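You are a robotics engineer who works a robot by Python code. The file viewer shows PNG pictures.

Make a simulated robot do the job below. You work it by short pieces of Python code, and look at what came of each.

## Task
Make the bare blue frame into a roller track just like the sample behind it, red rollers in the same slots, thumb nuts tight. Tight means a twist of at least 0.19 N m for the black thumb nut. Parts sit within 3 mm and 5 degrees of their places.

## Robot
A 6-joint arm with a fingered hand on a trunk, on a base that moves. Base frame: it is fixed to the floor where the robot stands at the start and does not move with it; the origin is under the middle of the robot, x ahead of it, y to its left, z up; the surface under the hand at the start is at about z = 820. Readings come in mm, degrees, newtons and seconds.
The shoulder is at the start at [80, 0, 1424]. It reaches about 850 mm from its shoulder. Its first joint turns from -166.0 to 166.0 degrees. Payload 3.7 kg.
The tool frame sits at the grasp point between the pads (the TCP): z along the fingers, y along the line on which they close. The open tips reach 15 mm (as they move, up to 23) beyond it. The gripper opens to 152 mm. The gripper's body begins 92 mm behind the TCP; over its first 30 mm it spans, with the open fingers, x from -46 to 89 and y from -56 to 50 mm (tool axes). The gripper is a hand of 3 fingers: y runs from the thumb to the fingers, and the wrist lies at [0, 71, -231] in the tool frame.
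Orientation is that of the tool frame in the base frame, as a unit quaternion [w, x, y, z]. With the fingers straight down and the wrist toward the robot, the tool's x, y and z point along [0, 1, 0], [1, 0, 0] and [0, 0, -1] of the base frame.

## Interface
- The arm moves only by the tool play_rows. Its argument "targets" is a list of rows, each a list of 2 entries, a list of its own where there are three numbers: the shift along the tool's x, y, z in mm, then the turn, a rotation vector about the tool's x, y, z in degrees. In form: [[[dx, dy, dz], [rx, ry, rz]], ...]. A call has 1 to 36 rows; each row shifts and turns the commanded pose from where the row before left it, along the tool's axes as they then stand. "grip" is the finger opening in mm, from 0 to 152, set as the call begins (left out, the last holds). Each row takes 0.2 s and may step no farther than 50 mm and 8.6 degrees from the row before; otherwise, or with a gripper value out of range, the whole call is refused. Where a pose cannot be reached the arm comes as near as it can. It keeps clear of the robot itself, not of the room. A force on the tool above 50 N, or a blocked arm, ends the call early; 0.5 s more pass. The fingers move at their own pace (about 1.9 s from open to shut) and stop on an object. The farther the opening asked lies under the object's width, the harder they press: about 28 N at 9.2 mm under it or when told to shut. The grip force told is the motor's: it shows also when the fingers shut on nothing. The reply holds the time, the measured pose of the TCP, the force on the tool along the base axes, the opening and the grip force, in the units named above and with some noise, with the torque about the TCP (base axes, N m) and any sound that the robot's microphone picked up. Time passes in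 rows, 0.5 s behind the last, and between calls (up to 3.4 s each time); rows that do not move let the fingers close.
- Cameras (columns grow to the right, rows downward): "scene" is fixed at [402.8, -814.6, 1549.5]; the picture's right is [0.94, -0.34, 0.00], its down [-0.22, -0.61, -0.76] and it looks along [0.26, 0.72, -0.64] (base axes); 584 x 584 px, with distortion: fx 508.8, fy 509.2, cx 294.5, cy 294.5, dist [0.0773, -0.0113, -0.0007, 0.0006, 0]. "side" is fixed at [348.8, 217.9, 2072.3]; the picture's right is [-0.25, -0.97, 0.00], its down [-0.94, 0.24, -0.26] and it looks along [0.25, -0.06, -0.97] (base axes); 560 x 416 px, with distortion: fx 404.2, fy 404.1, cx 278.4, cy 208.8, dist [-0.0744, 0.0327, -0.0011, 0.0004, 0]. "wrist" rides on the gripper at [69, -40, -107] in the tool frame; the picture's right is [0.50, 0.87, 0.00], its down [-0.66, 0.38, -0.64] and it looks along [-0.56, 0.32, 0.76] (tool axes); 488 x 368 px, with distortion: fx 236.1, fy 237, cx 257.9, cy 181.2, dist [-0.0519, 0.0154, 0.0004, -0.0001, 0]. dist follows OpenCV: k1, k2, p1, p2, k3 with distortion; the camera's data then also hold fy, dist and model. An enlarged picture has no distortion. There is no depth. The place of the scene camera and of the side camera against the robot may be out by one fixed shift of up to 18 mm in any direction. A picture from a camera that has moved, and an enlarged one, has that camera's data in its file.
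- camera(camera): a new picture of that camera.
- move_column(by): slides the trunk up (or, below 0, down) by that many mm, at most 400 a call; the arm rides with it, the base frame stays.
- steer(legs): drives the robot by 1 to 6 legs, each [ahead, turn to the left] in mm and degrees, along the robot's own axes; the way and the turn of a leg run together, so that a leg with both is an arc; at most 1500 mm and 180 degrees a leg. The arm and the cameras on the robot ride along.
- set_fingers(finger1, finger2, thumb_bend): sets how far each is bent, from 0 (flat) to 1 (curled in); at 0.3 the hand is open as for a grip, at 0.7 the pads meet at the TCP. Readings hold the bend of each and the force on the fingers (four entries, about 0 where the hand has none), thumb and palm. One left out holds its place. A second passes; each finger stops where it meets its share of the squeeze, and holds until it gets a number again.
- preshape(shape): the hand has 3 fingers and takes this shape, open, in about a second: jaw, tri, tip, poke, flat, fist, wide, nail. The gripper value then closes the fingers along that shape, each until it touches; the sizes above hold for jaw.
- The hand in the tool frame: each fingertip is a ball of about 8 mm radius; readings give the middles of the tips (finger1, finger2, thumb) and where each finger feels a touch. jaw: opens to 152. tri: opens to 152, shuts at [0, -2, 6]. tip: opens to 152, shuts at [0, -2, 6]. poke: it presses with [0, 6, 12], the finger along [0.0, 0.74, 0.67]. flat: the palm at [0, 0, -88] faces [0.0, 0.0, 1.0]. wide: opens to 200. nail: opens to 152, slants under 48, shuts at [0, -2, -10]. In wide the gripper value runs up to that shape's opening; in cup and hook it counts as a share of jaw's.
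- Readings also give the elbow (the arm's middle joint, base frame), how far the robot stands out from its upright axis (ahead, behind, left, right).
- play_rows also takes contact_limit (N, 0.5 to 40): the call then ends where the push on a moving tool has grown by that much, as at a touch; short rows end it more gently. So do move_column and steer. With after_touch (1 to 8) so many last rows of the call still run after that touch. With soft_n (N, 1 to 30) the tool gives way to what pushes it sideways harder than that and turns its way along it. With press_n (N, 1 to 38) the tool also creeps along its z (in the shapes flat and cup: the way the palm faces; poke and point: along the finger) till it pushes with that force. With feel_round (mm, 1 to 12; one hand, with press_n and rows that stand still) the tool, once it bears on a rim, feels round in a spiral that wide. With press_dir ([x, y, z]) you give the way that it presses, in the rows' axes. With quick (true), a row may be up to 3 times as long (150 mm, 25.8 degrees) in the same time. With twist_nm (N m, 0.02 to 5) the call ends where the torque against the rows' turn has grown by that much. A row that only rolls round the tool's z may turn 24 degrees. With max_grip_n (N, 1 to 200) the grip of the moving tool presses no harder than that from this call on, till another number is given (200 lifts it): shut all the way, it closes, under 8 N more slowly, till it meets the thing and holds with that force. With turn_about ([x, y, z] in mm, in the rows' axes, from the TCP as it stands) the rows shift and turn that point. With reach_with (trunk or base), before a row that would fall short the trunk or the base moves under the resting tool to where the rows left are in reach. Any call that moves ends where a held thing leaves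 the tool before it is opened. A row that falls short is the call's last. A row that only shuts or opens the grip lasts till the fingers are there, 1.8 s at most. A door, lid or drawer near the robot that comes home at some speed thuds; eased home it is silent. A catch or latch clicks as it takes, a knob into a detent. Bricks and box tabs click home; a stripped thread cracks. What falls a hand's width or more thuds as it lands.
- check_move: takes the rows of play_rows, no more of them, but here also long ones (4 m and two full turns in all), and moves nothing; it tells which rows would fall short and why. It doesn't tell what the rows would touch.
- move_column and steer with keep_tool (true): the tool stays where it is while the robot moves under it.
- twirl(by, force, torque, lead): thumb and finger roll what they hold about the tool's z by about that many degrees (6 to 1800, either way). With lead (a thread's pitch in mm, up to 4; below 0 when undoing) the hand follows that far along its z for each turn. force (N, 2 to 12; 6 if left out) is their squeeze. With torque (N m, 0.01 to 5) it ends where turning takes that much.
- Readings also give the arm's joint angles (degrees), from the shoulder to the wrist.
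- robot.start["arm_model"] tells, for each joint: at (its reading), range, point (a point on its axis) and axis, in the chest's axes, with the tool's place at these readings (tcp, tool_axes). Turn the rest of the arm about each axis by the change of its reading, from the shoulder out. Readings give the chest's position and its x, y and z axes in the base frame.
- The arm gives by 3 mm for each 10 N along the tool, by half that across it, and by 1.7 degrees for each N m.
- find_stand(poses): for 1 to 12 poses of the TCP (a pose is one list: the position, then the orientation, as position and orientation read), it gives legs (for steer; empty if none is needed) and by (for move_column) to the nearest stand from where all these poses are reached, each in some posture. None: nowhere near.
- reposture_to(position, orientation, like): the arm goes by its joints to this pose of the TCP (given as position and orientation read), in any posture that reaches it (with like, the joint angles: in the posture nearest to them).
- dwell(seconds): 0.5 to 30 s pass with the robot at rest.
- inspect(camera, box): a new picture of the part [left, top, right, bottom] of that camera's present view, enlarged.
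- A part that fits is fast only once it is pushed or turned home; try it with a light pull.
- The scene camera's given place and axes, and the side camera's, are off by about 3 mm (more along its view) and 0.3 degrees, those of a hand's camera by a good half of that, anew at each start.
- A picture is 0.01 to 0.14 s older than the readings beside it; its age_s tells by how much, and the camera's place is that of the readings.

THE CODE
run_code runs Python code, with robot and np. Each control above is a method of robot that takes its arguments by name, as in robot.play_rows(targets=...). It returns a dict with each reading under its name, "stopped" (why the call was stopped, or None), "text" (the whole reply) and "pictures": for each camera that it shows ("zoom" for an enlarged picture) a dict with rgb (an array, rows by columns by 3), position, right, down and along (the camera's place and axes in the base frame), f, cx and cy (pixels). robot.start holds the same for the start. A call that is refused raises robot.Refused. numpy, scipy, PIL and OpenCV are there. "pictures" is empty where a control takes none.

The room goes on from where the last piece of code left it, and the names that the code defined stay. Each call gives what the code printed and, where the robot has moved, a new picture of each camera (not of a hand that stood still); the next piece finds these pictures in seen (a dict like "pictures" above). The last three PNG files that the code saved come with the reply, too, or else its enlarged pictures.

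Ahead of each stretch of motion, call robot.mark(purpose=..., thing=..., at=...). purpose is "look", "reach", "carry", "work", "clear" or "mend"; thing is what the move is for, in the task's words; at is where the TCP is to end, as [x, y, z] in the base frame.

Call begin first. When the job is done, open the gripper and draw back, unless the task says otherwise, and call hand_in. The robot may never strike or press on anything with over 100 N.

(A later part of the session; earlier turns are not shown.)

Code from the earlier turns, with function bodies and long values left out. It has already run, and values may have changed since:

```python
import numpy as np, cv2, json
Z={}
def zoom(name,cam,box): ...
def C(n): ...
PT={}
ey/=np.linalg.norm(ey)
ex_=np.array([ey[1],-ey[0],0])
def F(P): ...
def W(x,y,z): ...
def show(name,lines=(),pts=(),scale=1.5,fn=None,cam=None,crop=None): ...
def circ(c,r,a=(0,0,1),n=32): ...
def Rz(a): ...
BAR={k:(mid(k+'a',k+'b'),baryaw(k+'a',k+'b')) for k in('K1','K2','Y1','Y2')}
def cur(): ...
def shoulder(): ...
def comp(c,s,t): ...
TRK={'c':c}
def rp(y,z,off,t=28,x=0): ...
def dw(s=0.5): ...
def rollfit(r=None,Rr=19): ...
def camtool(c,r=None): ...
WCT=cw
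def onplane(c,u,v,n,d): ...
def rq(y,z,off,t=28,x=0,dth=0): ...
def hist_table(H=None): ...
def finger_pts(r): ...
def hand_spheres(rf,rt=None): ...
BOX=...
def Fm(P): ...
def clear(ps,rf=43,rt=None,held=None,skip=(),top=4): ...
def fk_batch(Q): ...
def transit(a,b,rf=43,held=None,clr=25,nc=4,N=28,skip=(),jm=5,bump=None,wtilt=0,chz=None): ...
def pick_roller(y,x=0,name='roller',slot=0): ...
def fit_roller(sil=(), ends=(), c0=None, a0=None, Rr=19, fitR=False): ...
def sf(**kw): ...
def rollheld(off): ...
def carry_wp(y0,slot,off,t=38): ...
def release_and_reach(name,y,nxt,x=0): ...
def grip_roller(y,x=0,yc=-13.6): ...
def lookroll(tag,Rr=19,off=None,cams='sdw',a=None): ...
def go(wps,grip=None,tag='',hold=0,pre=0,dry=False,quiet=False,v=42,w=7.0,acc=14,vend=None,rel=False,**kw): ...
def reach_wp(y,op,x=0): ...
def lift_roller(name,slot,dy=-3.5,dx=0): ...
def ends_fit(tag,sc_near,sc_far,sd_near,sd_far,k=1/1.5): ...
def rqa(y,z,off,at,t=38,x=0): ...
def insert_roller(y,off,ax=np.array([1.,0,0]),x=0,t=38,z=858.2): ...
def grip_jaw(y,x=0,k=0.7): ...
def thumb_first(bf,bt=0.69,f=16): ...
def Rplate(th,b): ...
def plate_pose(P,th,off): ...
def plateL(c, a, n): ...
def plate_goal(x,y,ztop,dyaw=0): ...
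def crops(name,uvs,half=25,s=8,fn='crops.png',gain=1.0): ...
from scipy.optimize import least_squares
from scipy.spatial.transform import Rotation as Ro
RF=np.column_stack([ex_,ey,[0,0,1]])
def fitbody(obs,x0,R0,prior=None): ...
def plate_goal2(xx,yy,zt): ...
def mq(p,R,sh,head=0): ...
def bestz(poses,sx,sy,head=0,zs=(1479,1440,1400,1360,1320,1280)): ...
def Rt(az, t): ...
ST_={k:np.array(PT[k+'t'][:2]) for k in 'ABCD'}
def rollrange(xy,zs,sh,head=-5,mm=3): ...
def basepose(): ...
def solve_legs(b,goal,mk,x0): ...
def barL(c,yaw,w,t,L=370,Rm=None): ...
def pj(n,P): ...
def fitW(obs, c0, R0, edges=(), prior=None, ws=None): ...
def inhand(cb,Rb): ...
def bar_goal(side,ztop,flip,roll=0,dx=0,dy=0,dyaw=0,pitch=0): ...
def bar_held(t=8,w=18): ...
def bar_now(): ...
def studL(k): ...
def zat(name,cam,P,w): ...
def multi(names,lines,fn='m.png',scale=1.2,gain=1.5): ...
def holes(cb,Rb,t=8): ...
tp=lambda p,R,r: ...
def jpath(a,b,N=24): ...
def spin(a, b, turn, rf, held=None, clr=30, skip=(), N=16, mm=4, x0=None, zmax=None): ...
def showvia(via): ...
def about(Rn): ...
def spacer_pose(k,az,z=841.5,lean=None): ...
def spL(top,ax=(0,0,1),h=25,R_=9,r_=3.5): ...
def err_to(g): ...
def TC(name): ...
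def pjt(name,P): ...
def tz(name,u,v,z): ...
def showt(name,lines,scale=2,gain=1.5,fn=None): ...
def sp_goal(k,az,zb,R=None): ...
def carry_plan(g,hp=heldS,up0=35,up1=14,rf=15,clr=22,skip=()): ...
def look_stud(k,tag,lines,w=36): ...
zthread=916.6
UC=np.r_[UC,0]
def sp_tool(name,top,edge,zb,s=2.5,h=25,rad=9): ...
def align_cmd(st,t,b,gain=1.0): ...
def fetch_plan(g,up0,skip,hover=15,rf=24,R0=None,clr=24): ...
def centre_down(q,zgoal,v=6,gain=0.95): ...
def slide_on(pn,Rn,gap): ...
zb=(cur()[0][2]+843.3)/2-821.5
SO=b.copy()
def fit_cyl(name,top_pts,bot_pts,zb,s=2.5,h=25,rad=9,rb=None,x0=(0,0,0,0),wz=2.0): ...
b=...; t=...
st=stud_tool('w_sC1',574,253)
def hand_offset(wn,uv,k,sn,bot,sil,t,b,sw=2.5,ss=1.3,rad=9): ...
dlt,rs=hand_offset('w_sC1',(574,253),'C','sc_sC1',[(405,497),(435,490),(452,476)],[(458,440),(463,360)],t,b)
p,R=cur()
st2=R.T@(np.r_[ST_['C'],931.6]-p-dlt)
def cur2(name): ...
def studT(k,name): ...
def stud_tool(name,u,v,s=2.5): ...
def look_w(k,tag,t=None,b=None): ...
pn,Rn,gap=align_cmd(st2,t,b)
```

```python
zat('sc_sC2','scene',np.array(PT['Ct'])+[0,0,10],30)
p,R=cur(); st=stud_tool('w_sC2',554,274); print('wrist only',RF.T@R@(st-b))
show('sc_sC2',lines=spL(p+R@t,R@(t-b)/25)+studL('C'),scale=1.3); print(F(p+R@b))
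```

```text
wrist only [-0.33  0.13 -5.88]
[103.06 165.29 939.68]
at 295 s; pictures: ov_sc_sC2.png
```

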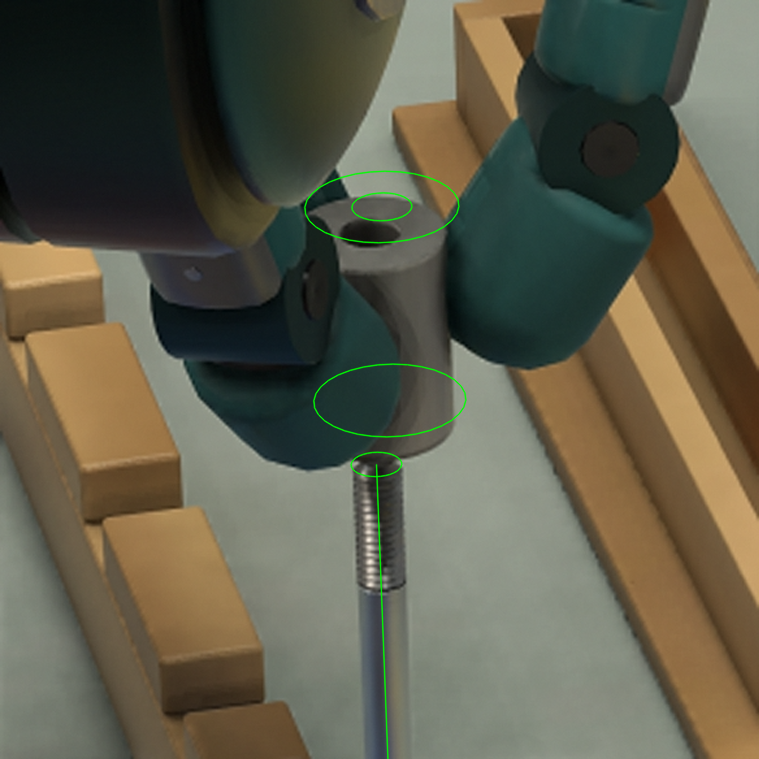

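```python
pc,Rc=TRK['c']
r=slide_on(pc-0.4*ex_,Rc,5.5)
zoom('w_sC3','wrist',[200,95,320,200]); showt('w_sC3',studT('C','w_sC3'),scale=1.5,gain=1.3)
zat('sc_sC3','scene',np.r_[ST_['C'],900],40); show('sc_sC3',lines=spL(np.r_[ST_['C'],904.3]),scale=1)
```

```text
t 296.7 stop stopped in row 7: the force on the tool changed by as much as was asked; the commanded pose now lies on the row's line, as far along as the tool got | p [714.9 277.1 940.2] F() [ 98.01 166.97 940.2 ] thumb az 111.40 z [0.0977, -0.0647, -0.9931] | force [0.4, -1.4, -0.9] M [-0.01, 0.01, 0.0] | w 11.8 gf 3.5 [3.5, 3.0, 0.0, 0.0, 0.4, 0.1] tips [[14.1, 7.7, 10.3], [-13.0, 6.8, 9.1], [-0.6, -15.0, 7.2]] q [-68.9, 20.0, 0.0, 79.4, 24.5, -74.6, 127.3] chest [443.0, -127.2, 1475.5]
   n 12 stop stopped in row 7: the force on the tool changed by as much as was asked; the commanded pose now lies on the row's line, as far along as the tool got err [ 0.37 -2.37 37.63] rot err [ 0.22 -0.16 -0.4 ] | vs cmd [ 0.37 -2.37 37.63]
[[8.9, 6.5, 8.6], [-6.6, 5.5, 9.3], [1.6, -8.4, 6.3]]
at 297 s; pictures: scene, wrist, side, ot_w_sC3.png, ov_sc_sC3.png
```

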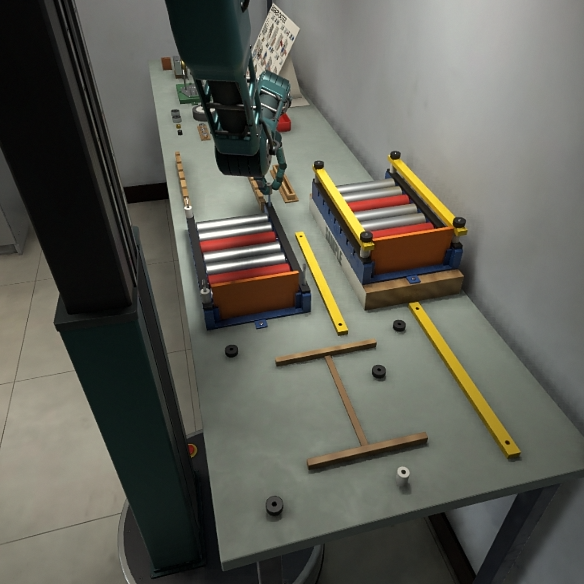

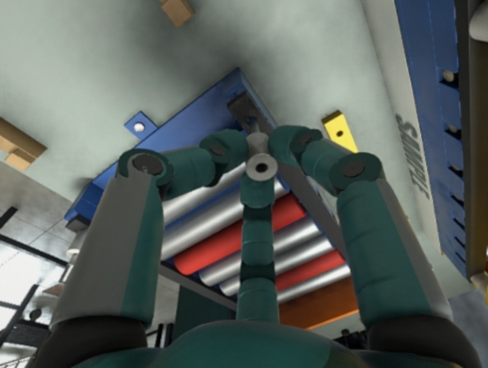

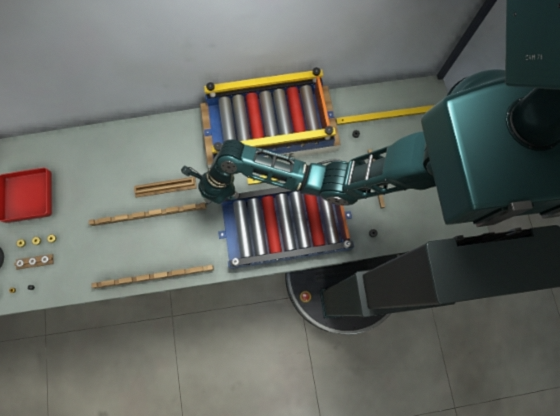

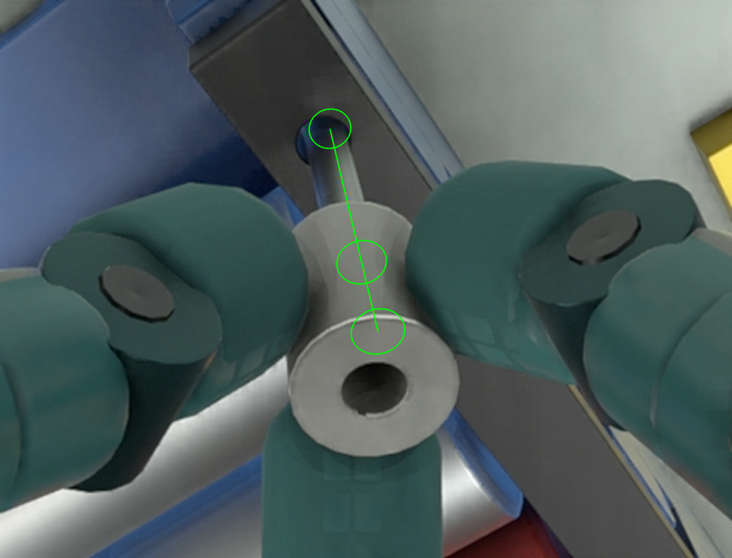

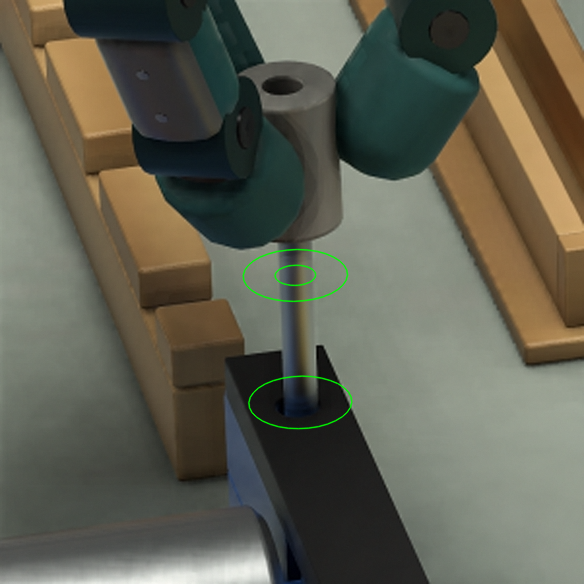

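```python
pc,Rc=TRK['c']
d=-1.2*ey+0.3*ex_
r=go([(pc+d+[0,0,0.5],Rc,0.3,2),(pc+d+[0,0,-5],Rc,1,2.5),(pc+d+[0,0,-37],Rc,0,6)],v=6,acc=4,contact_limit=3.5); print(r.get('touch'))
zat('sc_sC4','scene',np.r_[ST_['C'],900],40); show('sc_sC4',lines=spL(np.r_[ST_['C'],904.3]),scale=1)
```

```text
t 299.1 stop None | p [716.  274.9 903.3] F() [ 99.31 164.88 903.3 ] thumb az 111.40 z [0.0973, -0.0627, -0.9933] | force [1.6, 0.1, 2.1] M [0.0, -0.05, 0.0] | w 12.4 gf 4.5 [4.3, 3.0, 0.0, 0.0, 1.0, 0.1] tips [[14.1, 7.7, 10.3], [-12.2, 6.6, 9.1], [-0.5, -14.8, 5.6]] q [-68.9, 20.0, 0.0, 71.3, 25.7, -67.2, 123.5] chest [443.0, -127.4, 1475.5]
   n 9 stop None err [ 0.91 -0.98  0.1 ] rot err [0.11 0.02 0.  ] | vs cmd [ 0.91 -0.98  0.1 ]
[[7.2, 5.3, 8.4], [-5.4, 3.5, 8.9], [2.0, -7.9, 6.8]]
at 299 s; pictures: scene, wrist, side, ov_sc_sC4.png
```

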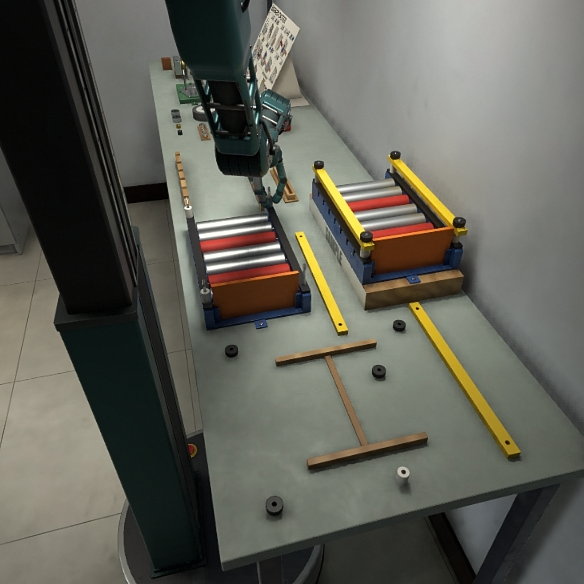

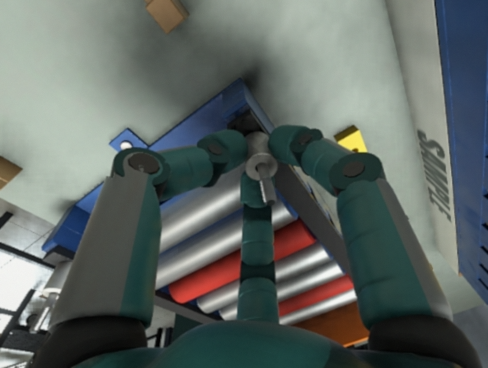

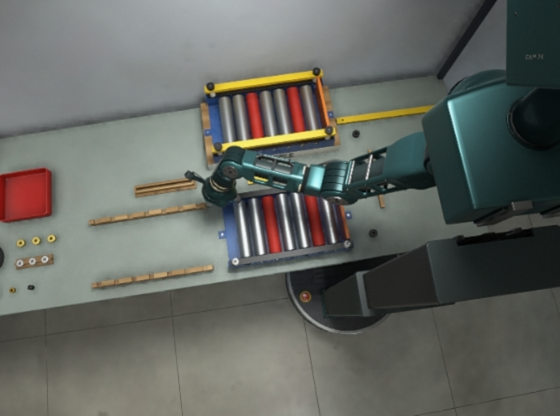

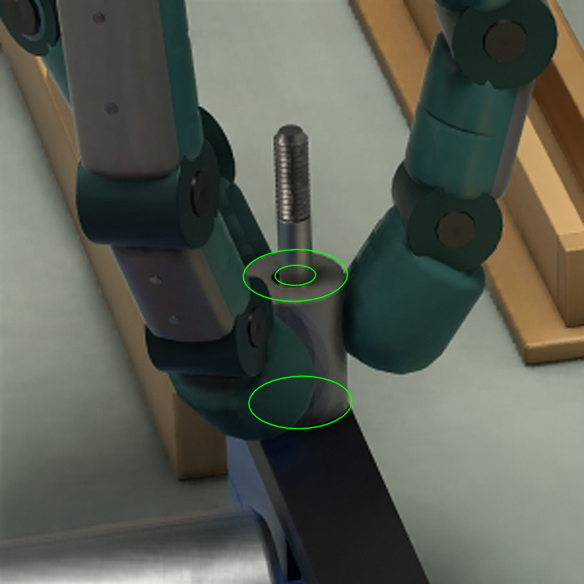

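```python
fC=F(np.r_[ST_['C'],0]); BOX['spC']=([fC[0]-9,fC[1]-9,870],[fC[0]+9,fC[1]+9,904.5])
c,yw=BAR['Y2']
Rg=Rt(yw,0); pg=c+7*Rg[:,1]; pg[2]=837.3
g=(pg,Rg); print(mq(*g,*shoulder()))
wp=fetch_plan(g,62,('Y2','studC','hrack','N2','N3'),hover=16,rf=30,clr=27)
ps=go(wp,v=48,w=8.4,acc=12,dry=True); cl=clear(ps[3:-3],rf=30,top=5); print(cl)
if cl[0][1][0]>12:
    robot.mark(purpose='reach',thing='yellow rail',at=[round(float(v),1) for v in pg])
    r=go(wp,grip=42,pre=1,v=48,w=8.4,acc=12,hold=1)
    zoom('w_y2a','wrist',[150,90,370,256]); p,R=cur(); p2,R2=cur2('w_y2a'); print(R.T@(c-p),R2.T@(c-p2))
    pm=(p+p2)/2
    showt('w_y2a',[np.array([R.T@(q-pm) for q in l]) for l in barL(c,yw,21,12)],scale=2)
```

```text
(np.float64(20.510594714255102), array([ 24.13,   8.13,   0.  ,  73.07,  22.84, -46.51, 143.36]))
n=20 margin 13.7 at row 10 q=[-14.  -6.   0. 133.  22. -93. 147.] maxstep 11
every row is in reach
fingertips at the last pose, as now bent (base frame): [[871.0, -334.0, 843.0], [874.0, -308.0, 844.0], [895.0, -322.0, 847.0]]
[('sampleTop', (25.6, 8, 23)), ('studC', (30.0, 0, 35)), ('Y2', (54.7, 13, 35)), ('spC', (55.6, 0, 35)), ('sample', (58.9, 2, 11))]
t 304.8 stop None | p [ 880.8 -321.   853. ] F() [ 317.84 -413.48  853.  ] thumb az -5.27 z [0.0, 0.0, -1.0] | force [0.0, 0.3, -0.6] M [0.03, 0.02, 0.02] | w 41.9 gf 0.0 [0.0, 0.2, 0.0, 0.0, 0.0, 0.1] tips [[26.6, 14.2, 6.8], [-24.8, 14.4, 6.2], [-0.5, -28.6, 5.5]] q [24.3, 7.8, 0.0, 76.9, 22.1, -50.0, 144.5] chest [442.8, -127.1, 1475.5]
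   n 22 stop None err [ 1.54 -0.73 -0.3 ] rot err [0.   0.   0.27] | vs cmd [ 1.54 -0.73 -0.3 ]
[-0.55 -5.4  19.26] [ 0.89 -7.81 18.1 ]
at 305 s; pictures: scene, wrist, side, ot_w_y2a.png
```

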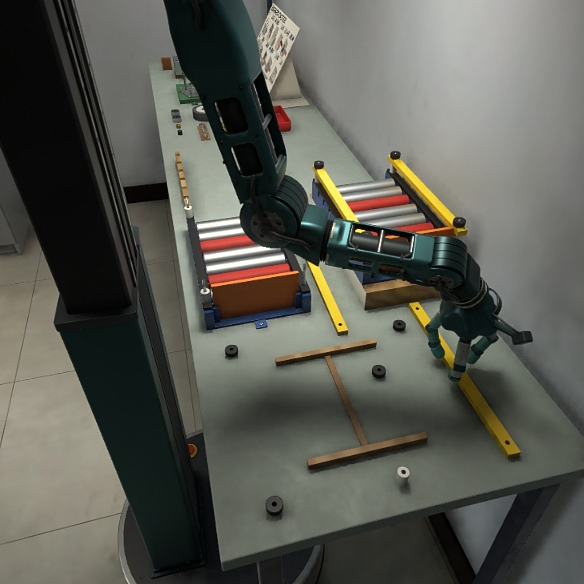

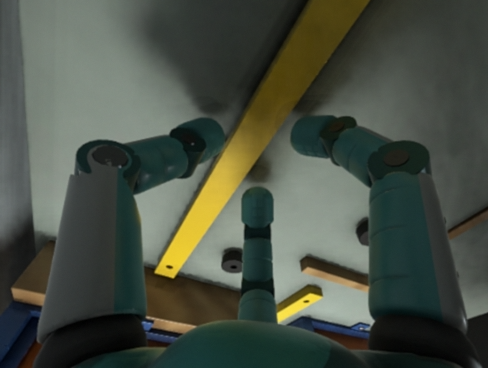

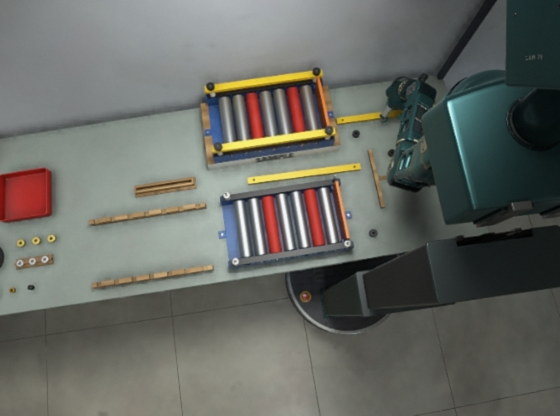

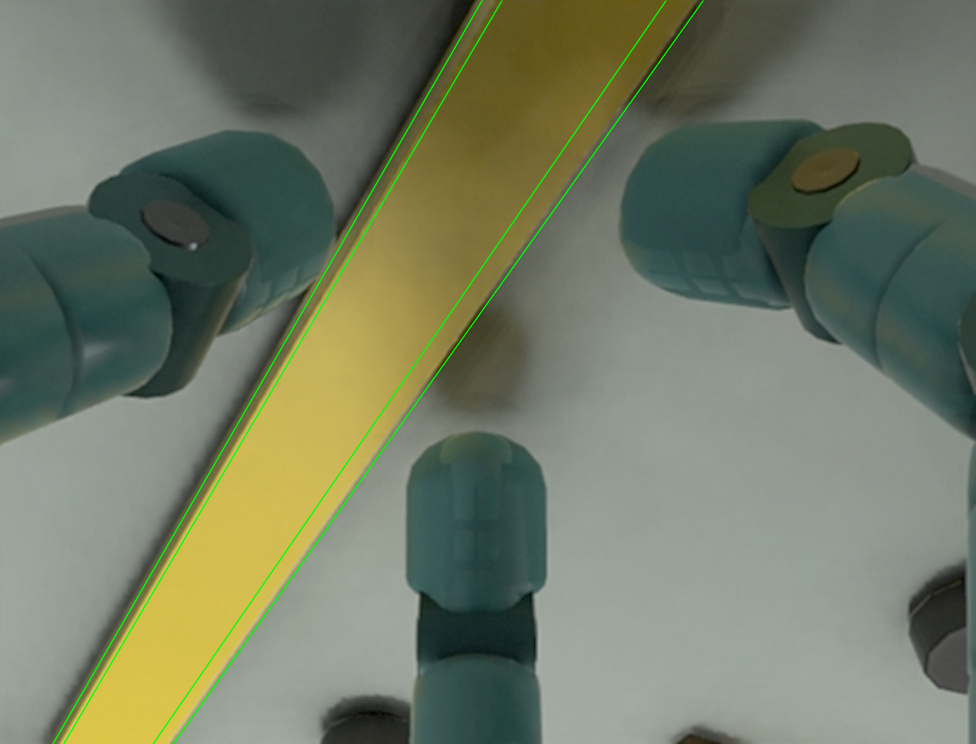

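```python
pc,Rc=TRK['c']
r=go([(pc+[0,0,-11],Rc,1,5),(pc+[0,0,-15.8],Rc,0,2.2)],v=5,acc=4,contact_limit=5,hold=1); print(r.get('touch'))
zoom('w_y2b','wrist',[150,90,370,256]); p,R=cur(); p2,R2=cur2('w_y2b'); print(R.T@(c-p),R2.T@(c-p2))
pm=(p+p2)/2
showt('w_y2b',[np.array([R.T@(q-pm) for q in l]) for l in barL(c,yw,21,12)],scale=1.5)
if pm[2]<839:
    r=sf(finger1=0.62,finger2=0.62,thumb_bend=0.72); print(r.get('touch'))
    zoom('w_y2c','wrist',[150,90,370,256]); showt('w_y2c',[np.array([R.T@(q-pm) for q in l]) for l in barL(c,yw,21,12)],scale=1.5)
```

```text
t 306.1 stop None | p [ 879.4 -321.2  835.9] F() [ 316.46 -413.81  835.9 ] thumb az -5.59 z [-0.0013, 0.0015, -1.0] | force [-0.4, 0.4, -0.7] M [0.0, -0.04, -0.01] | w 41.9 gf 0.0 [0.0, 0.1, 0.1, 0.0, 0.0, 0.1] tips [[26.6, 14.2, 6.8], [-24.8, 14.4, 6.2], [-0.5, -28.6, 5.5]] q [24.1, 8.5, 0.0, 72.2, 22.9, -46.2, 143.3] chest [442.8, -127.2, 1475.5]
   n 6 stop None err [ 0.14 -0.93 -1.6 ] rot err [ 0.08  0.08 -0.06] | vs cmd [ 0.14 -0.93 -1.6 ]
None
[-0.91 -6.78  2.15] [ 1.38 -7.11 -0.19]
t 307.4 stop None | p [ 882.2 -320.5  840.9] F() [ 319.18 -412.86  840.9 ] thumb az -5.59 z [0.0085, -0.0004, -1.0] | force [1.6, 0.9, 5.6] M [-0.01, -0.17, 0.01] | w 24.4 gf 9.1 [2.7, 3.7, 0.1, 0.0, 12.4, 0.0] tips [[21.3, 11.5, 5.5], [-21.1, 12.7, 5.9], [0.0, -20.9, 11.2]] q [24.2, 8.4, 0.0, 73.0, 23.2, -46.3, 143.2] chest [441.7, -127.6, 1476.2]
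   touch [[20.8, 5.7, 6.7], [-20.9, 5.9, 7.8], [0.3, -18.4, 15.0]] bend [0.62, 0.62, 0.68]
[[20.8, 5.7, 6.7], [-20.9, 5.9, 7.8], [0.3, -18.4, 15.0]]
at 307 s; pictures: scene, wrist, side, ot_w_y2b.png, ot_w_y2c.png
```

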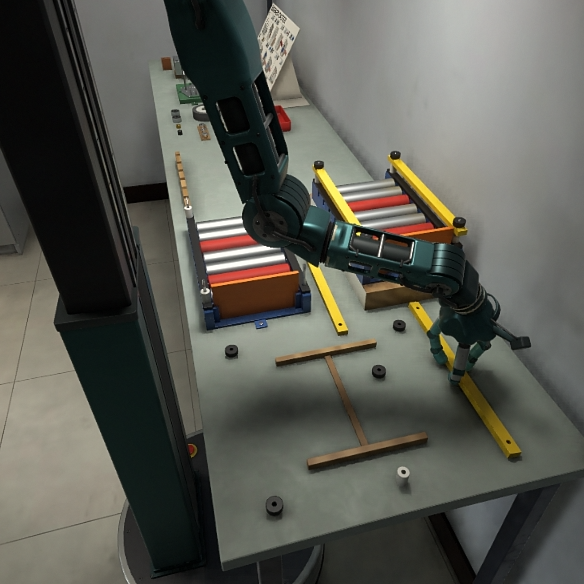

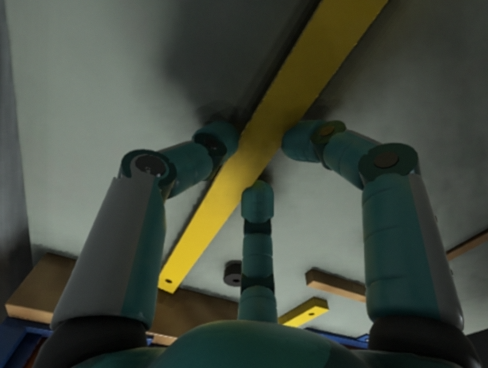

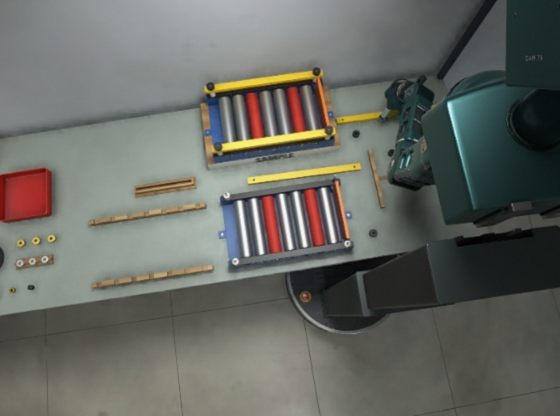

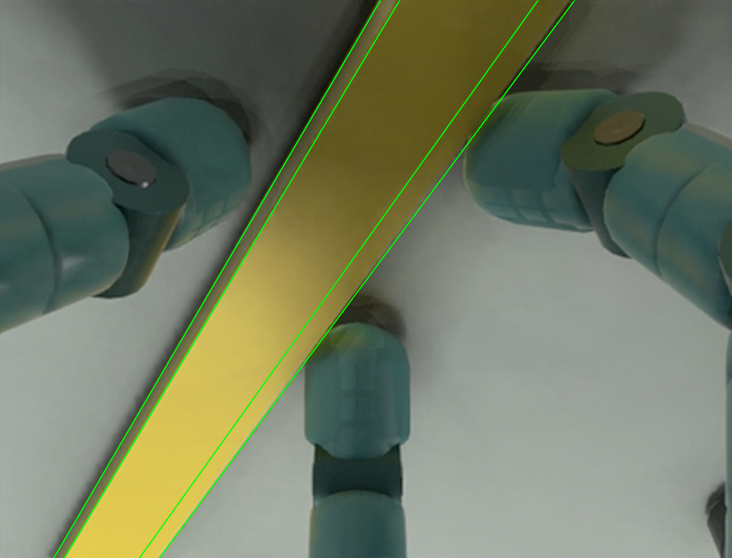

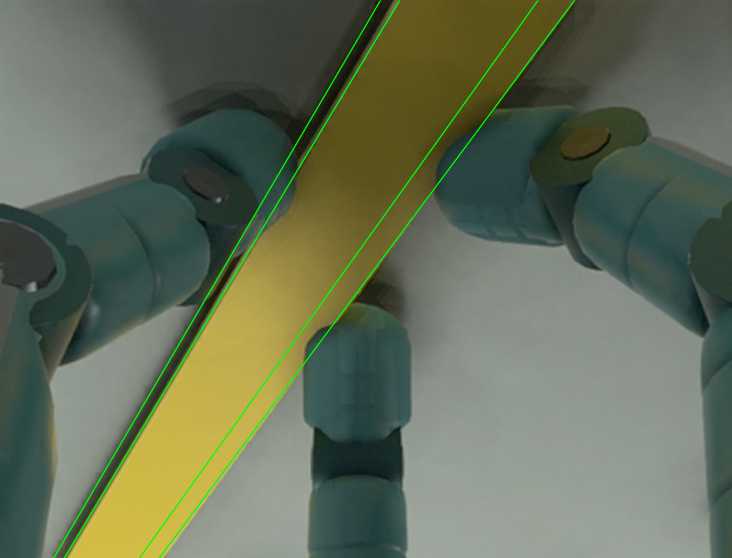

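```python
pc,Rc=TRK['c']
Rn=Rc@Ro.from_euler('x',4,degrees=True).as_matrix(); piv=np.array([0,-21,14.])
pn=pc+Rc@piv-Rn@piv
print(Rn[:,1],pn-pc)
r=go([(pn+[0,0,-0.8],Rn)],v=2,w=2,acc=2,hold=1); print(r.get('touch'))
zoom('w_y2d','wrist',[150,90,370,256])
```

```text
[-0.99  0.1  -0.07] [-0.92  0.09 -1.5 ]
t 308.3 stop None | p [ 880.8 -321.3  838.4] F() [ 317.86 -413.78  838.4 ] thumb az -5.59 z [0.0773, -0.0109, -0.9969] | force [1.7, 2.2, 5.7] M [0.07, -0.13, 0.02] | w 24.1 gf 8.3 [3.2, 3.5, 0.0, 0.1, 9.6, 0.0] tips [[21.3, 11.5, 5.5], [-21.1, 12.7, 5.9], [0.0, -20.9, 11.2]] q [25.4, 5.9, 0.0, 74.5, 27.9, -42.8, 138.5] chest [441.6, -127.3, 1476.1]
   n 4 stop None err [ 2.46 -1.12  3.2 ] rot err [-0.23 -0.45 -0.07] | vs cmd [ 2.46 -1.12  3.2 ]
[[21.5, 5.5, 6.1], [-21.2, 6.0, 6.9], [0.4, -17.7, 13.2]]
at 308 s; pictures: scene, wrist, side, 523_zoom.png
```

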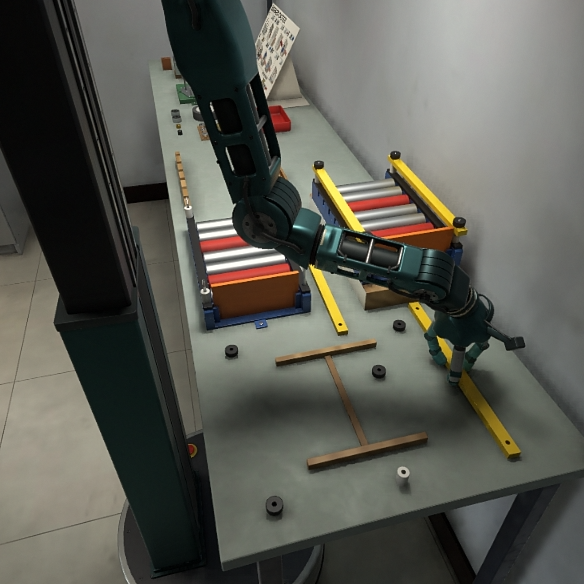

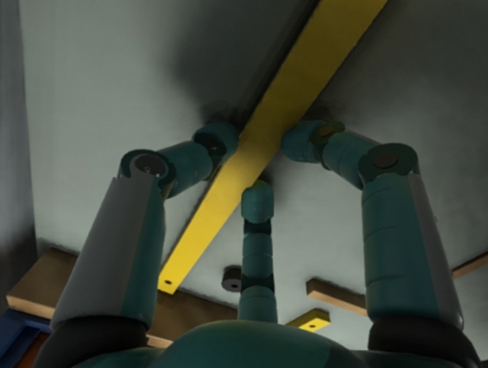

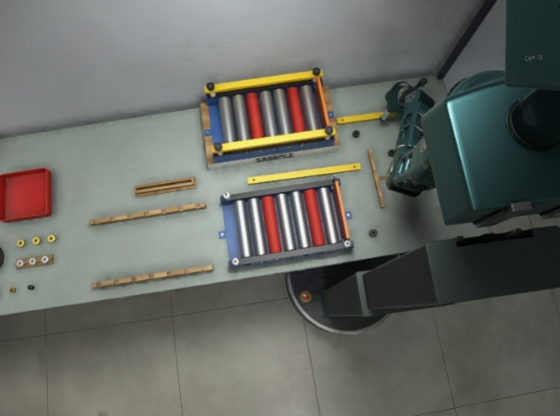

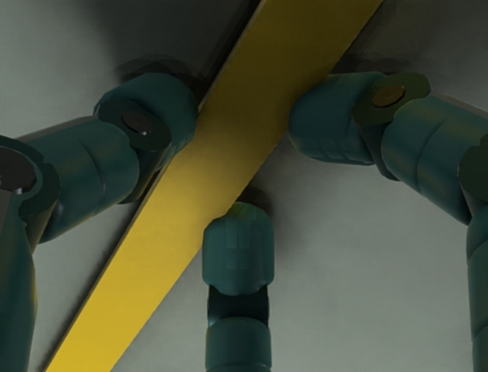

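```python
pc,Rc=TRK['c']
robot.mark(purpose='carry',thing='yellow rail',at=[round(float(v),1) for v in W(-98,0,921)])
r=go([(pc-1.5*ey+[0,0,30],Rc)],v=8,acc=4,hold=1); print(r.get('touch'))
zoom('w_y2f','wrist',[150,90,370,256]); zoom('w_y2g','wrist',[130,240,210,300]); zoom('w_y2h','wrist',[290,0,410,90])
p,R=cur(); c0=np.r_[c[:2],c[2]+p[2]-838.4]-3*ex_
zat('sc_y2f','scene',c0+Rz(yw)@[0,-170,0],50); zat('sc_y2g','scene',c0+Rz(yw)@[0,170,0],50); zat('sd_y2g','side',c0+Rz(yw)@[0,170,0],50)
multi(['w_y2g','w_y2h','sc_y2f','sd_y2g'],barL(c0,yw,21,12),scale=1,gain=1.3)
```

```text
t 309.9 stop None | p [ 880.2 -323.6  865.3] F() [ 317.48 -416.13  865.3 ] thumb az -5.67 z [0.0688, -0.0105, -0.9976] | force [-0.5, 0.6, -1.3] M [-0.03, 0.03, -0.06] | w 24.0 gf 6.0 [3.1, 3.0, 0.0, 0.1, 6.2, 0.0] tips [[21.5, 12.2, 6.8], [-21.1, 12.7, 5.9], [0.0, -20.9, 11.2]] q [25.6, 5.0, 0.0, 82.1, 24.6, -49.1, 142.7] chest [442.5, -127.7, 1474.7]
   n 7 stop None err [ 2.   -1.92  0.1 ] rot err [-0.21  0.03 -0.15] | vs cmd [ 2.   -1.92  0.1 ]
[[20.7, 6.3, 7.4], [-21.4, 5.8, 7.5], [0.2, -14.3, 10.8]]
at 310 s; pictures: scene, wrist, side, m.png
```

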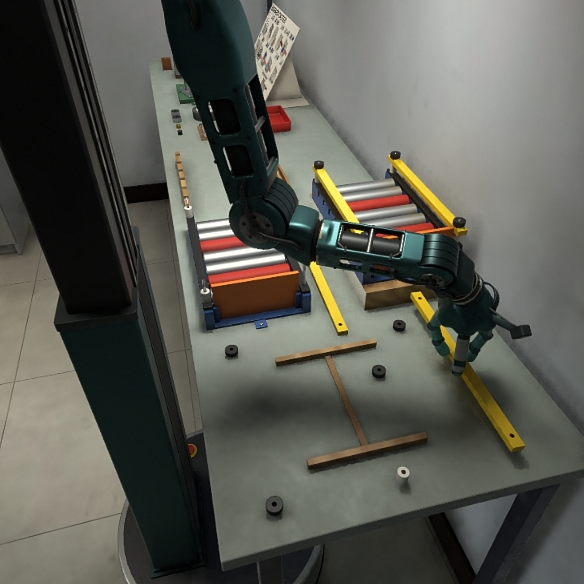

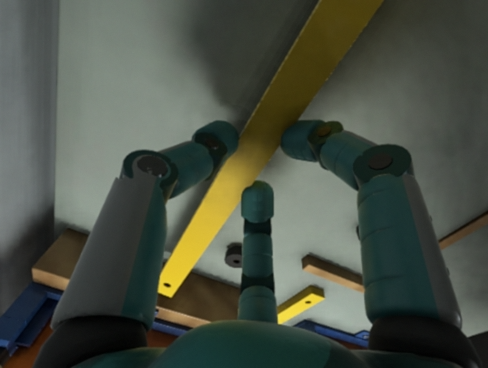

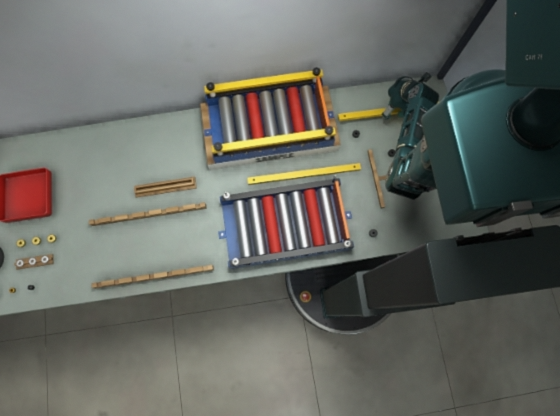

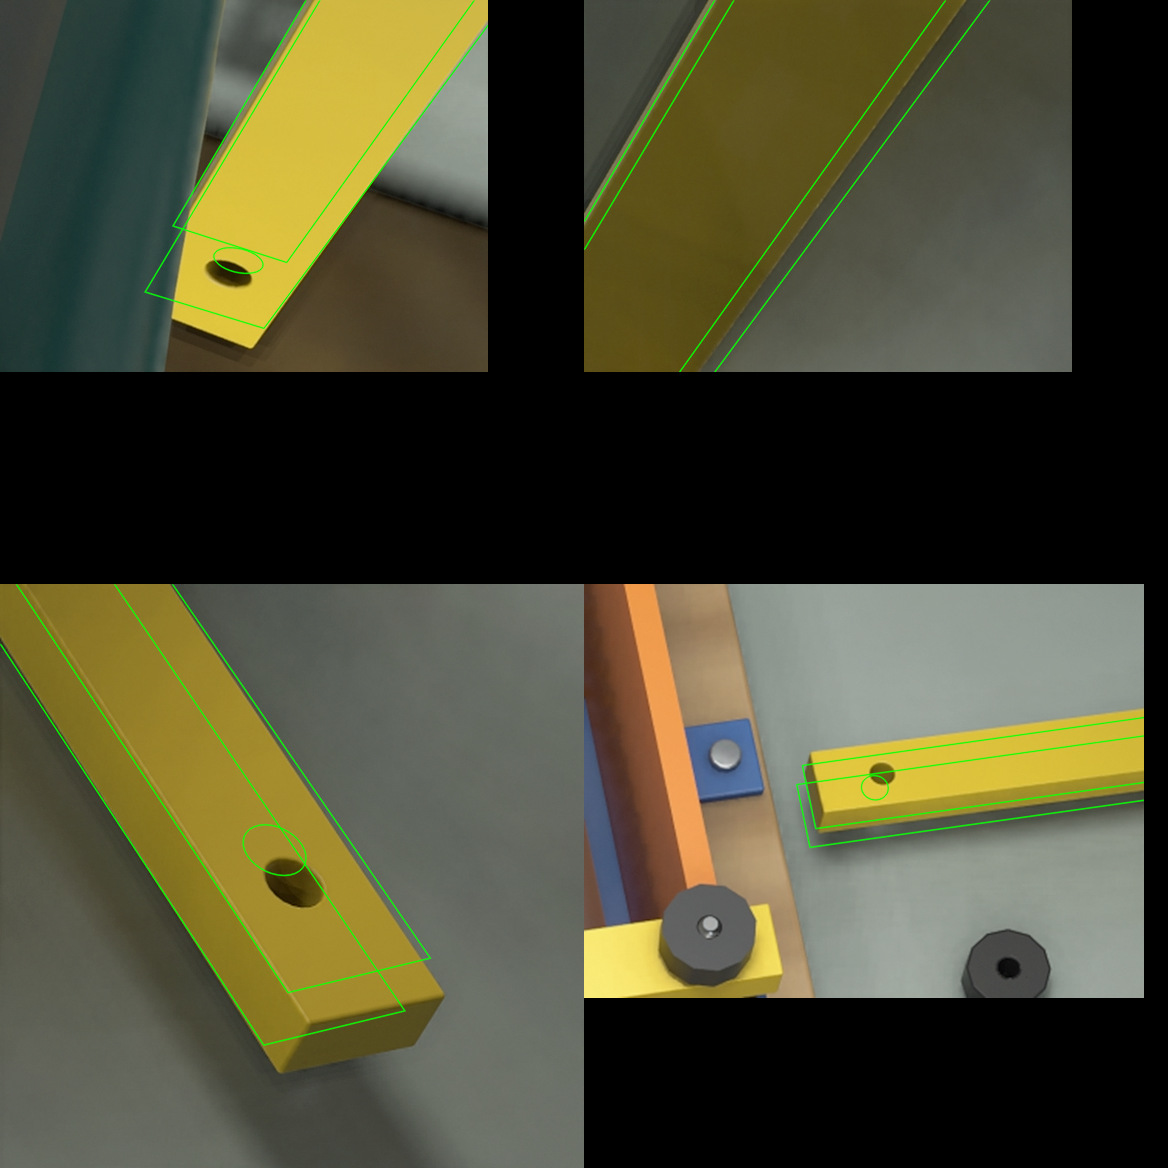

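```python
w2=10.2
obs=[('sc_y2f',(0,-165,0),294.5,298.5),('sc_y2f',(-w2,-185,0),309,439),('sc_y2f',(w2,-185,0),445,409),('sc_y2f',(-w2,-185,-12),279,491),('sc_y2f',(w2,-185,-12),414,461),
('sd_y2g',(0,165,0),297,190),('w_y2g',(0,165,0),228.5,273.5),('w_y2g',(-w2,185,0),251,349)]
edges=[('w_y2h',(w2,-20,0),(w2,-60,0),131,0),('w_y2h',(w2,-20,0),(w2,-60,0),0,226),('w_y2h',(-w2,-20,0),(-w2,-60,0),383,0),('w_y2h',(-w2,-20,0),(-w2,-60,0),120,371),('w_y2g',(w2,185,0),(-w2,185,0),172,318)]
cb,Rb,rs=fitW(obs,c0,Rz(yw),edges); print(cb,np.degrees(Ro.from_matrix(Rb).as_euler('yxz')),np.round(rs,2))
p2,R2=cur2('w_y2g'); p,R=cur(); print(p2-p); pm=(p+p2)/2
BO,BR=R.T@(cb-pm),R.T@Rb; print(BO,BR)
held=bar_held(12,21); BOX.pop('Y2',None)
g=bar_goal(-1,931.6+12+6,True); print(g,mq(*g,*shoulder()))
pc,Rc=TRK['c']
a2=(pc+[-2,-6,22],Rz(1)@Rc)
b=(g[0]+[8,0,12],Rz(-2)@Ro.from_rotvec(np.radians(-4)*ey).as_matrix()@g[1]); print(mq(*b,*shoulder()),b[1][:,2],g[1][:,2])
via=transit(a2,b,rf=24,held=held,clr=24,skip=('N3',))
showvia(via)
wp=[(a2[0],a2[1],10)]+[(v_[0],v_[1],30) for v_ in via]+[(b[0],b[1],10),g]
ps=go(wp,v=32,w=7,acc=7,dry=True)
print(clear(ps[:-3],rf=24,held=held,top=8))
for p_,R_ in ps: 
    e=[F(p_+R_@(BO+BR@np.array([0,s,-12]))) for s in (-185,185)]
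    print(np.round(p_),round(mq(p_,R_,*shoulder())[0],1),np.round(e[0]),np.round(e[1]))
```

```text
[ 884.33 -323.95  861.18] [ 3.32  1.23 -5.46] [-0.39 -0.44 -0.07 -0.2  -0.19 -0.01 -0.1  -0.24 -0.24 -0.05  1.65  0.52 -0.19  0.05 -0.11 -0.26  0.14 -0.03 -0.4  -0.72  0.15]
[-2.33  2.83 -1.66]
[ 1.22 -5.2   3.66] [[-0.01 -1.    0.02]
 [-0.99  0.   -0.13]
 [ 0.13 -0.03 -0.99]]
(array([506.95, 127.17, 952.54]), array([[ 0.1 ,  0.99, -0.12],
       [ 1.  , -0.09,  0.04],
       [ 0.02, -0.13, -0.99]])) (np.float64(5.45896018070853), array([ -78.88,   -5.41,    0.  ,  111.88,   49.84, -109.54,   92.78]))
(np.float64(4.872078502303069), array([ -80.45,   -5.46,    0.  ,  116.  ,   46.37, -110.13,   96.88])) [-0.05  0.03 -1.  ] [-0.12  0.04 -0.99]
[ 852. -328.  911.] 9 [ 0.05 -0.03 -1.  ] 19.1 [ 31.   3.   0.  95.  31. -68. 128.]
[ 834. -304.  938.] 23 [ 0.06 -0.04 -1.  ] 18.6 [ 31.  -0.   0. 105.  35. -80. 119.]
[ 815. -262.  964.] 36 [ 0.08 -0.05 -1.  ] 18.3 [ 28.  -4.   0. 115.  38. -90. 114.]
[ 795. -213.  988.] 48 [ 0.08 -0.05 -1.  ] 16.6 [ 22.  -8.   0. 124.  39. -98. 112.]
[ 774. -163. 1007.] 61 [ 0.09 -0.05 -1.  ] 10.8 [  14.  -11.    0.  132.   40. -104.  112.]
[ 753. -115. 1020.] 73 [ 0.1  -0.04 -0.99] 7.4 [   3.  -13.    0.  137.   41. -108.  112.]
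[ 731.  -70. 1026.] 86 [ 0.1  -0.03 -0.99] 5.6 [  -8.  -15.    0.  140.   41. -109.  112.]
[ 705.  -28. 1027.] 99 [ 0.1  -0.   -0.99] 5.0 [ -21.  -16.    0.  141.   41. -110.  112.]
[ 675.    8. 1023.] 112 [ 0.09  0.02 -1.  ] 5.0 [ -33.  -16.    0.  140.   42. -110.  111.]
[ 640.   38. 1013.] 126 [ 0.06  0.04 -1.  ] 5.1 [ -45.  -16.    0.  137.   43. -110.  109.]
[ 605.   63. 1000.] 139 [ 0.03  0.04 -1.  ] 5.2 [ -55.  -15.    0.  133.   44. -110.  107.]
[570.  86. 985.] 153 [-0.01  0.04 -1.  ] 5.2 [ -66.  -12.    0.  127.   45. -110.  103.]
n=31 margin 5.0 at row 18 q=[ -29.  -16.    0.  140.   42. -110.  112.] maxstep 7
every row is in reach
fingertips at the last pose, as now bent (base frame): [[520.0, 147.0, 944.0], [517.0, 105.0, 944.0], [485.0, 129.0, 944.0]]
[('sample', (13.7, 0, 59)), ('studA', (16.5, 27, 58)), ('sampleTop', (23.2, 14, 47)), ('table', (25.4, 0, 41)), ('plate', (31.3, 27, 58)), ('studD', (33.9, 27, 42)), ('N3', (38.2, 0, 56)), ('studB', (41.4, 9, 59))]
[ 878. -323.  871.] 19.4 [ 320. -602.  851.] [ 319. -232.  861.]
[ 876. -327.  884.] 19.4 [ 322. -605.  864.] [ 315. -235.  873.]
[ 869. -328.  894.] 19.3 [ 328. -606.  877.] [ 295. -238.  881.]
[ 859. -328.  904.] 19.2 [ 336. -604.  889.] [ 267. -241.  888.]
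[ 848. -322.  917.] 19.0 [ 346. -594.  905.] [ 235. -241.  898.]
[ 839. -310.  930.] 18.7 [ 356. -575.  921.] [ 203. -238.  909.]
[ 829. -293.  944.] 18.5 [ 364. -548.  937.] [ 173. -232.  921.]
[ 819. -272.  958.] 18.4 [ 371. -515.  953.] [ 143. -224.  933.]
[ 809. -247.  972.] 18.3 [ 375. -476.  968.] [ 113. -215.  945.]
[ 798. -221.  984.] 17.8 [ 375. -434.  981.] [  85. -205.  957.]
[ 786. -194.  996.] 14.1 [ 374. -389.  993.] [  59. -197.  967.]
[ 775. -166. 1005.] 11.2 [ 370. -343. 1004.] [  34. -190.  976.]
[ 763. -139. 1013.] 8.9 [ 364. -297. 1012.] [  12. -185.  984.]
[ 752. -114. 1019.] 7.3 [ 355. -250. 1018.] [  -8. -182.  989.]
[ 740.  -89. 1024.] 6.2 [ 343. -204. 1023.] [ -25. -180.  994.]
[ 727.  -65. 1026.] 5.5 [ 328. -159. 1025.] [ -40. -179.  996.]
[ 714.  -42. 1027.] 5.1 [ 309. -115. 1025.] [ -54. -180.  997.]
[ 699.  -21. 1026.] 5.0 [ 287.  -74. 1024.] [ -66. -181.  998.]
[ 683.   -2. 1024.] 5.0 [ 262.  -36. 1021.] [ -76. -184.  996.]
[ 667.   15. 1021.] 5.0 [ 233.   -0. 1016.] [ -85. -188.  994.]
[ 649.   31. 1016.] 5.1 [ 201.   32. 1009.] [ -92. -193.  991.]
[ 631.   45. 1010.] 5.1 [ 167.   61. 1002.] [ -97. -197.  987.]
[ 613.   57. 1003.] 5.2 [131.  87. 993.] [-101. -202.  982.]
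[595.  69. 996.] 5.2 [ 94. 110. 984.] [-102. -204.  977.]
[577.  81. 988.] 5.2 [ 55. 130. 975.] [-103. -205.  971.]
[559.  94. 981.] 5.2 [ 14. 149. 967.] [-102. -202.  965.]
[541. 108. 974.] 5.2 [-27. 166. 959.] [-101. -197.  958.]
[526. 119. 969.] 5.0 [-61. 178. 953.] [ -99. -190.  953.]
[514. 126. 963.] 5.0 [-86. 185. 947.] [ -99. -185.  947.]
[509. 127. 956.] 5.3 [-97. 185. 941.] [-100. -185.  941.]
[507. 127. 953.] 5.5 [-101.  185.  938.] [-101. -185.  938.]
at 310 s; pictures: scene, wrist, side
```

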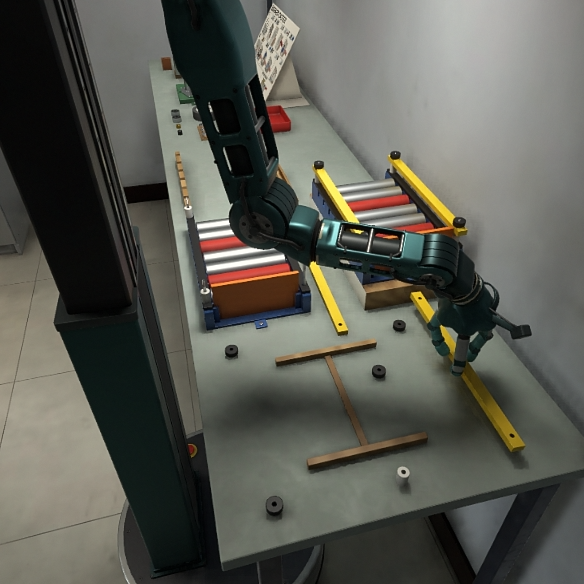

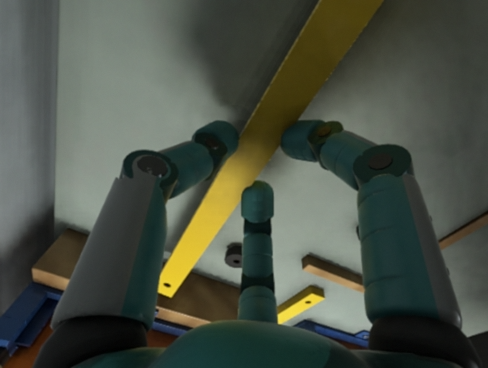

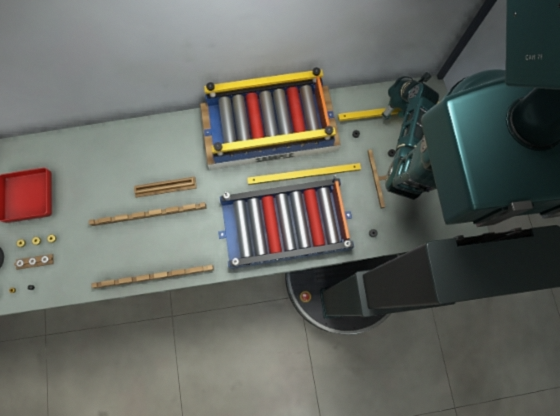

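```python
r=go(wp,v=32,w=7,acc=7,hold=1); print(r.get('touch'))
cb,Rb=bar_now(); print(holes(cb,Rb,12))
zat('sd_A1','side',PT['At'],50); zat('sd_D1','side',PT['Dt'],50); zat('sc_A1','scene',PT['At'],50); zat('sc_D1','scene',PT['Dt'],50); zoom('w_A1','wrist',[130,250,210,310]); zoom('w_A2','wrist',[290,0,410,90])
LB=barL(cb,0,20.4,12,Rm=Rb)+studL('A')+studL('D')
multi(['sd_A1','sd_D1','sc_A1','w_A1','sc_D1','w_A2'],LB,scale=1,gain=1.2)
```

```text
t 316.5 stop None | p [506.7 127.6 953.1] F() [-95.67  -0.92 953.1 ] thumb az 174.64 z [-0.1269, 0.0357, -0.9913] | force [0.4, 0.1, -0.8] M [-0.02, -0.01, 0.0] | w 24.1 gf 6.4 [3.1, 3.1, 0.0, 0.1, 6.0, 0.0] tips [[21.5, 12.2, 6.8], [-21.1, 12.7, 5.9], [0.0, -20.9, 11.2]] q [-78.8, -5.5, 0.0, 111.8, 50.0, -109.5, 92.6] chest [442.5, -127.7, 1474.7]
   n 32 stop None err [-0.25  0.43  0.56] rot err [-0.07  0.15  0.02] | vs cmd [-0.25  0.43  0.56]
[[22.2, 4.6, 7.9], [-21.0, 5.6, 7.1], [0.6, -15.1, 11.0]]
[array([-101.38,  165.38,  937.95]), array([-101.26, -164.62,  938.4 ])]
at 317 s; pictures: scene, wrist, side, m.png
```

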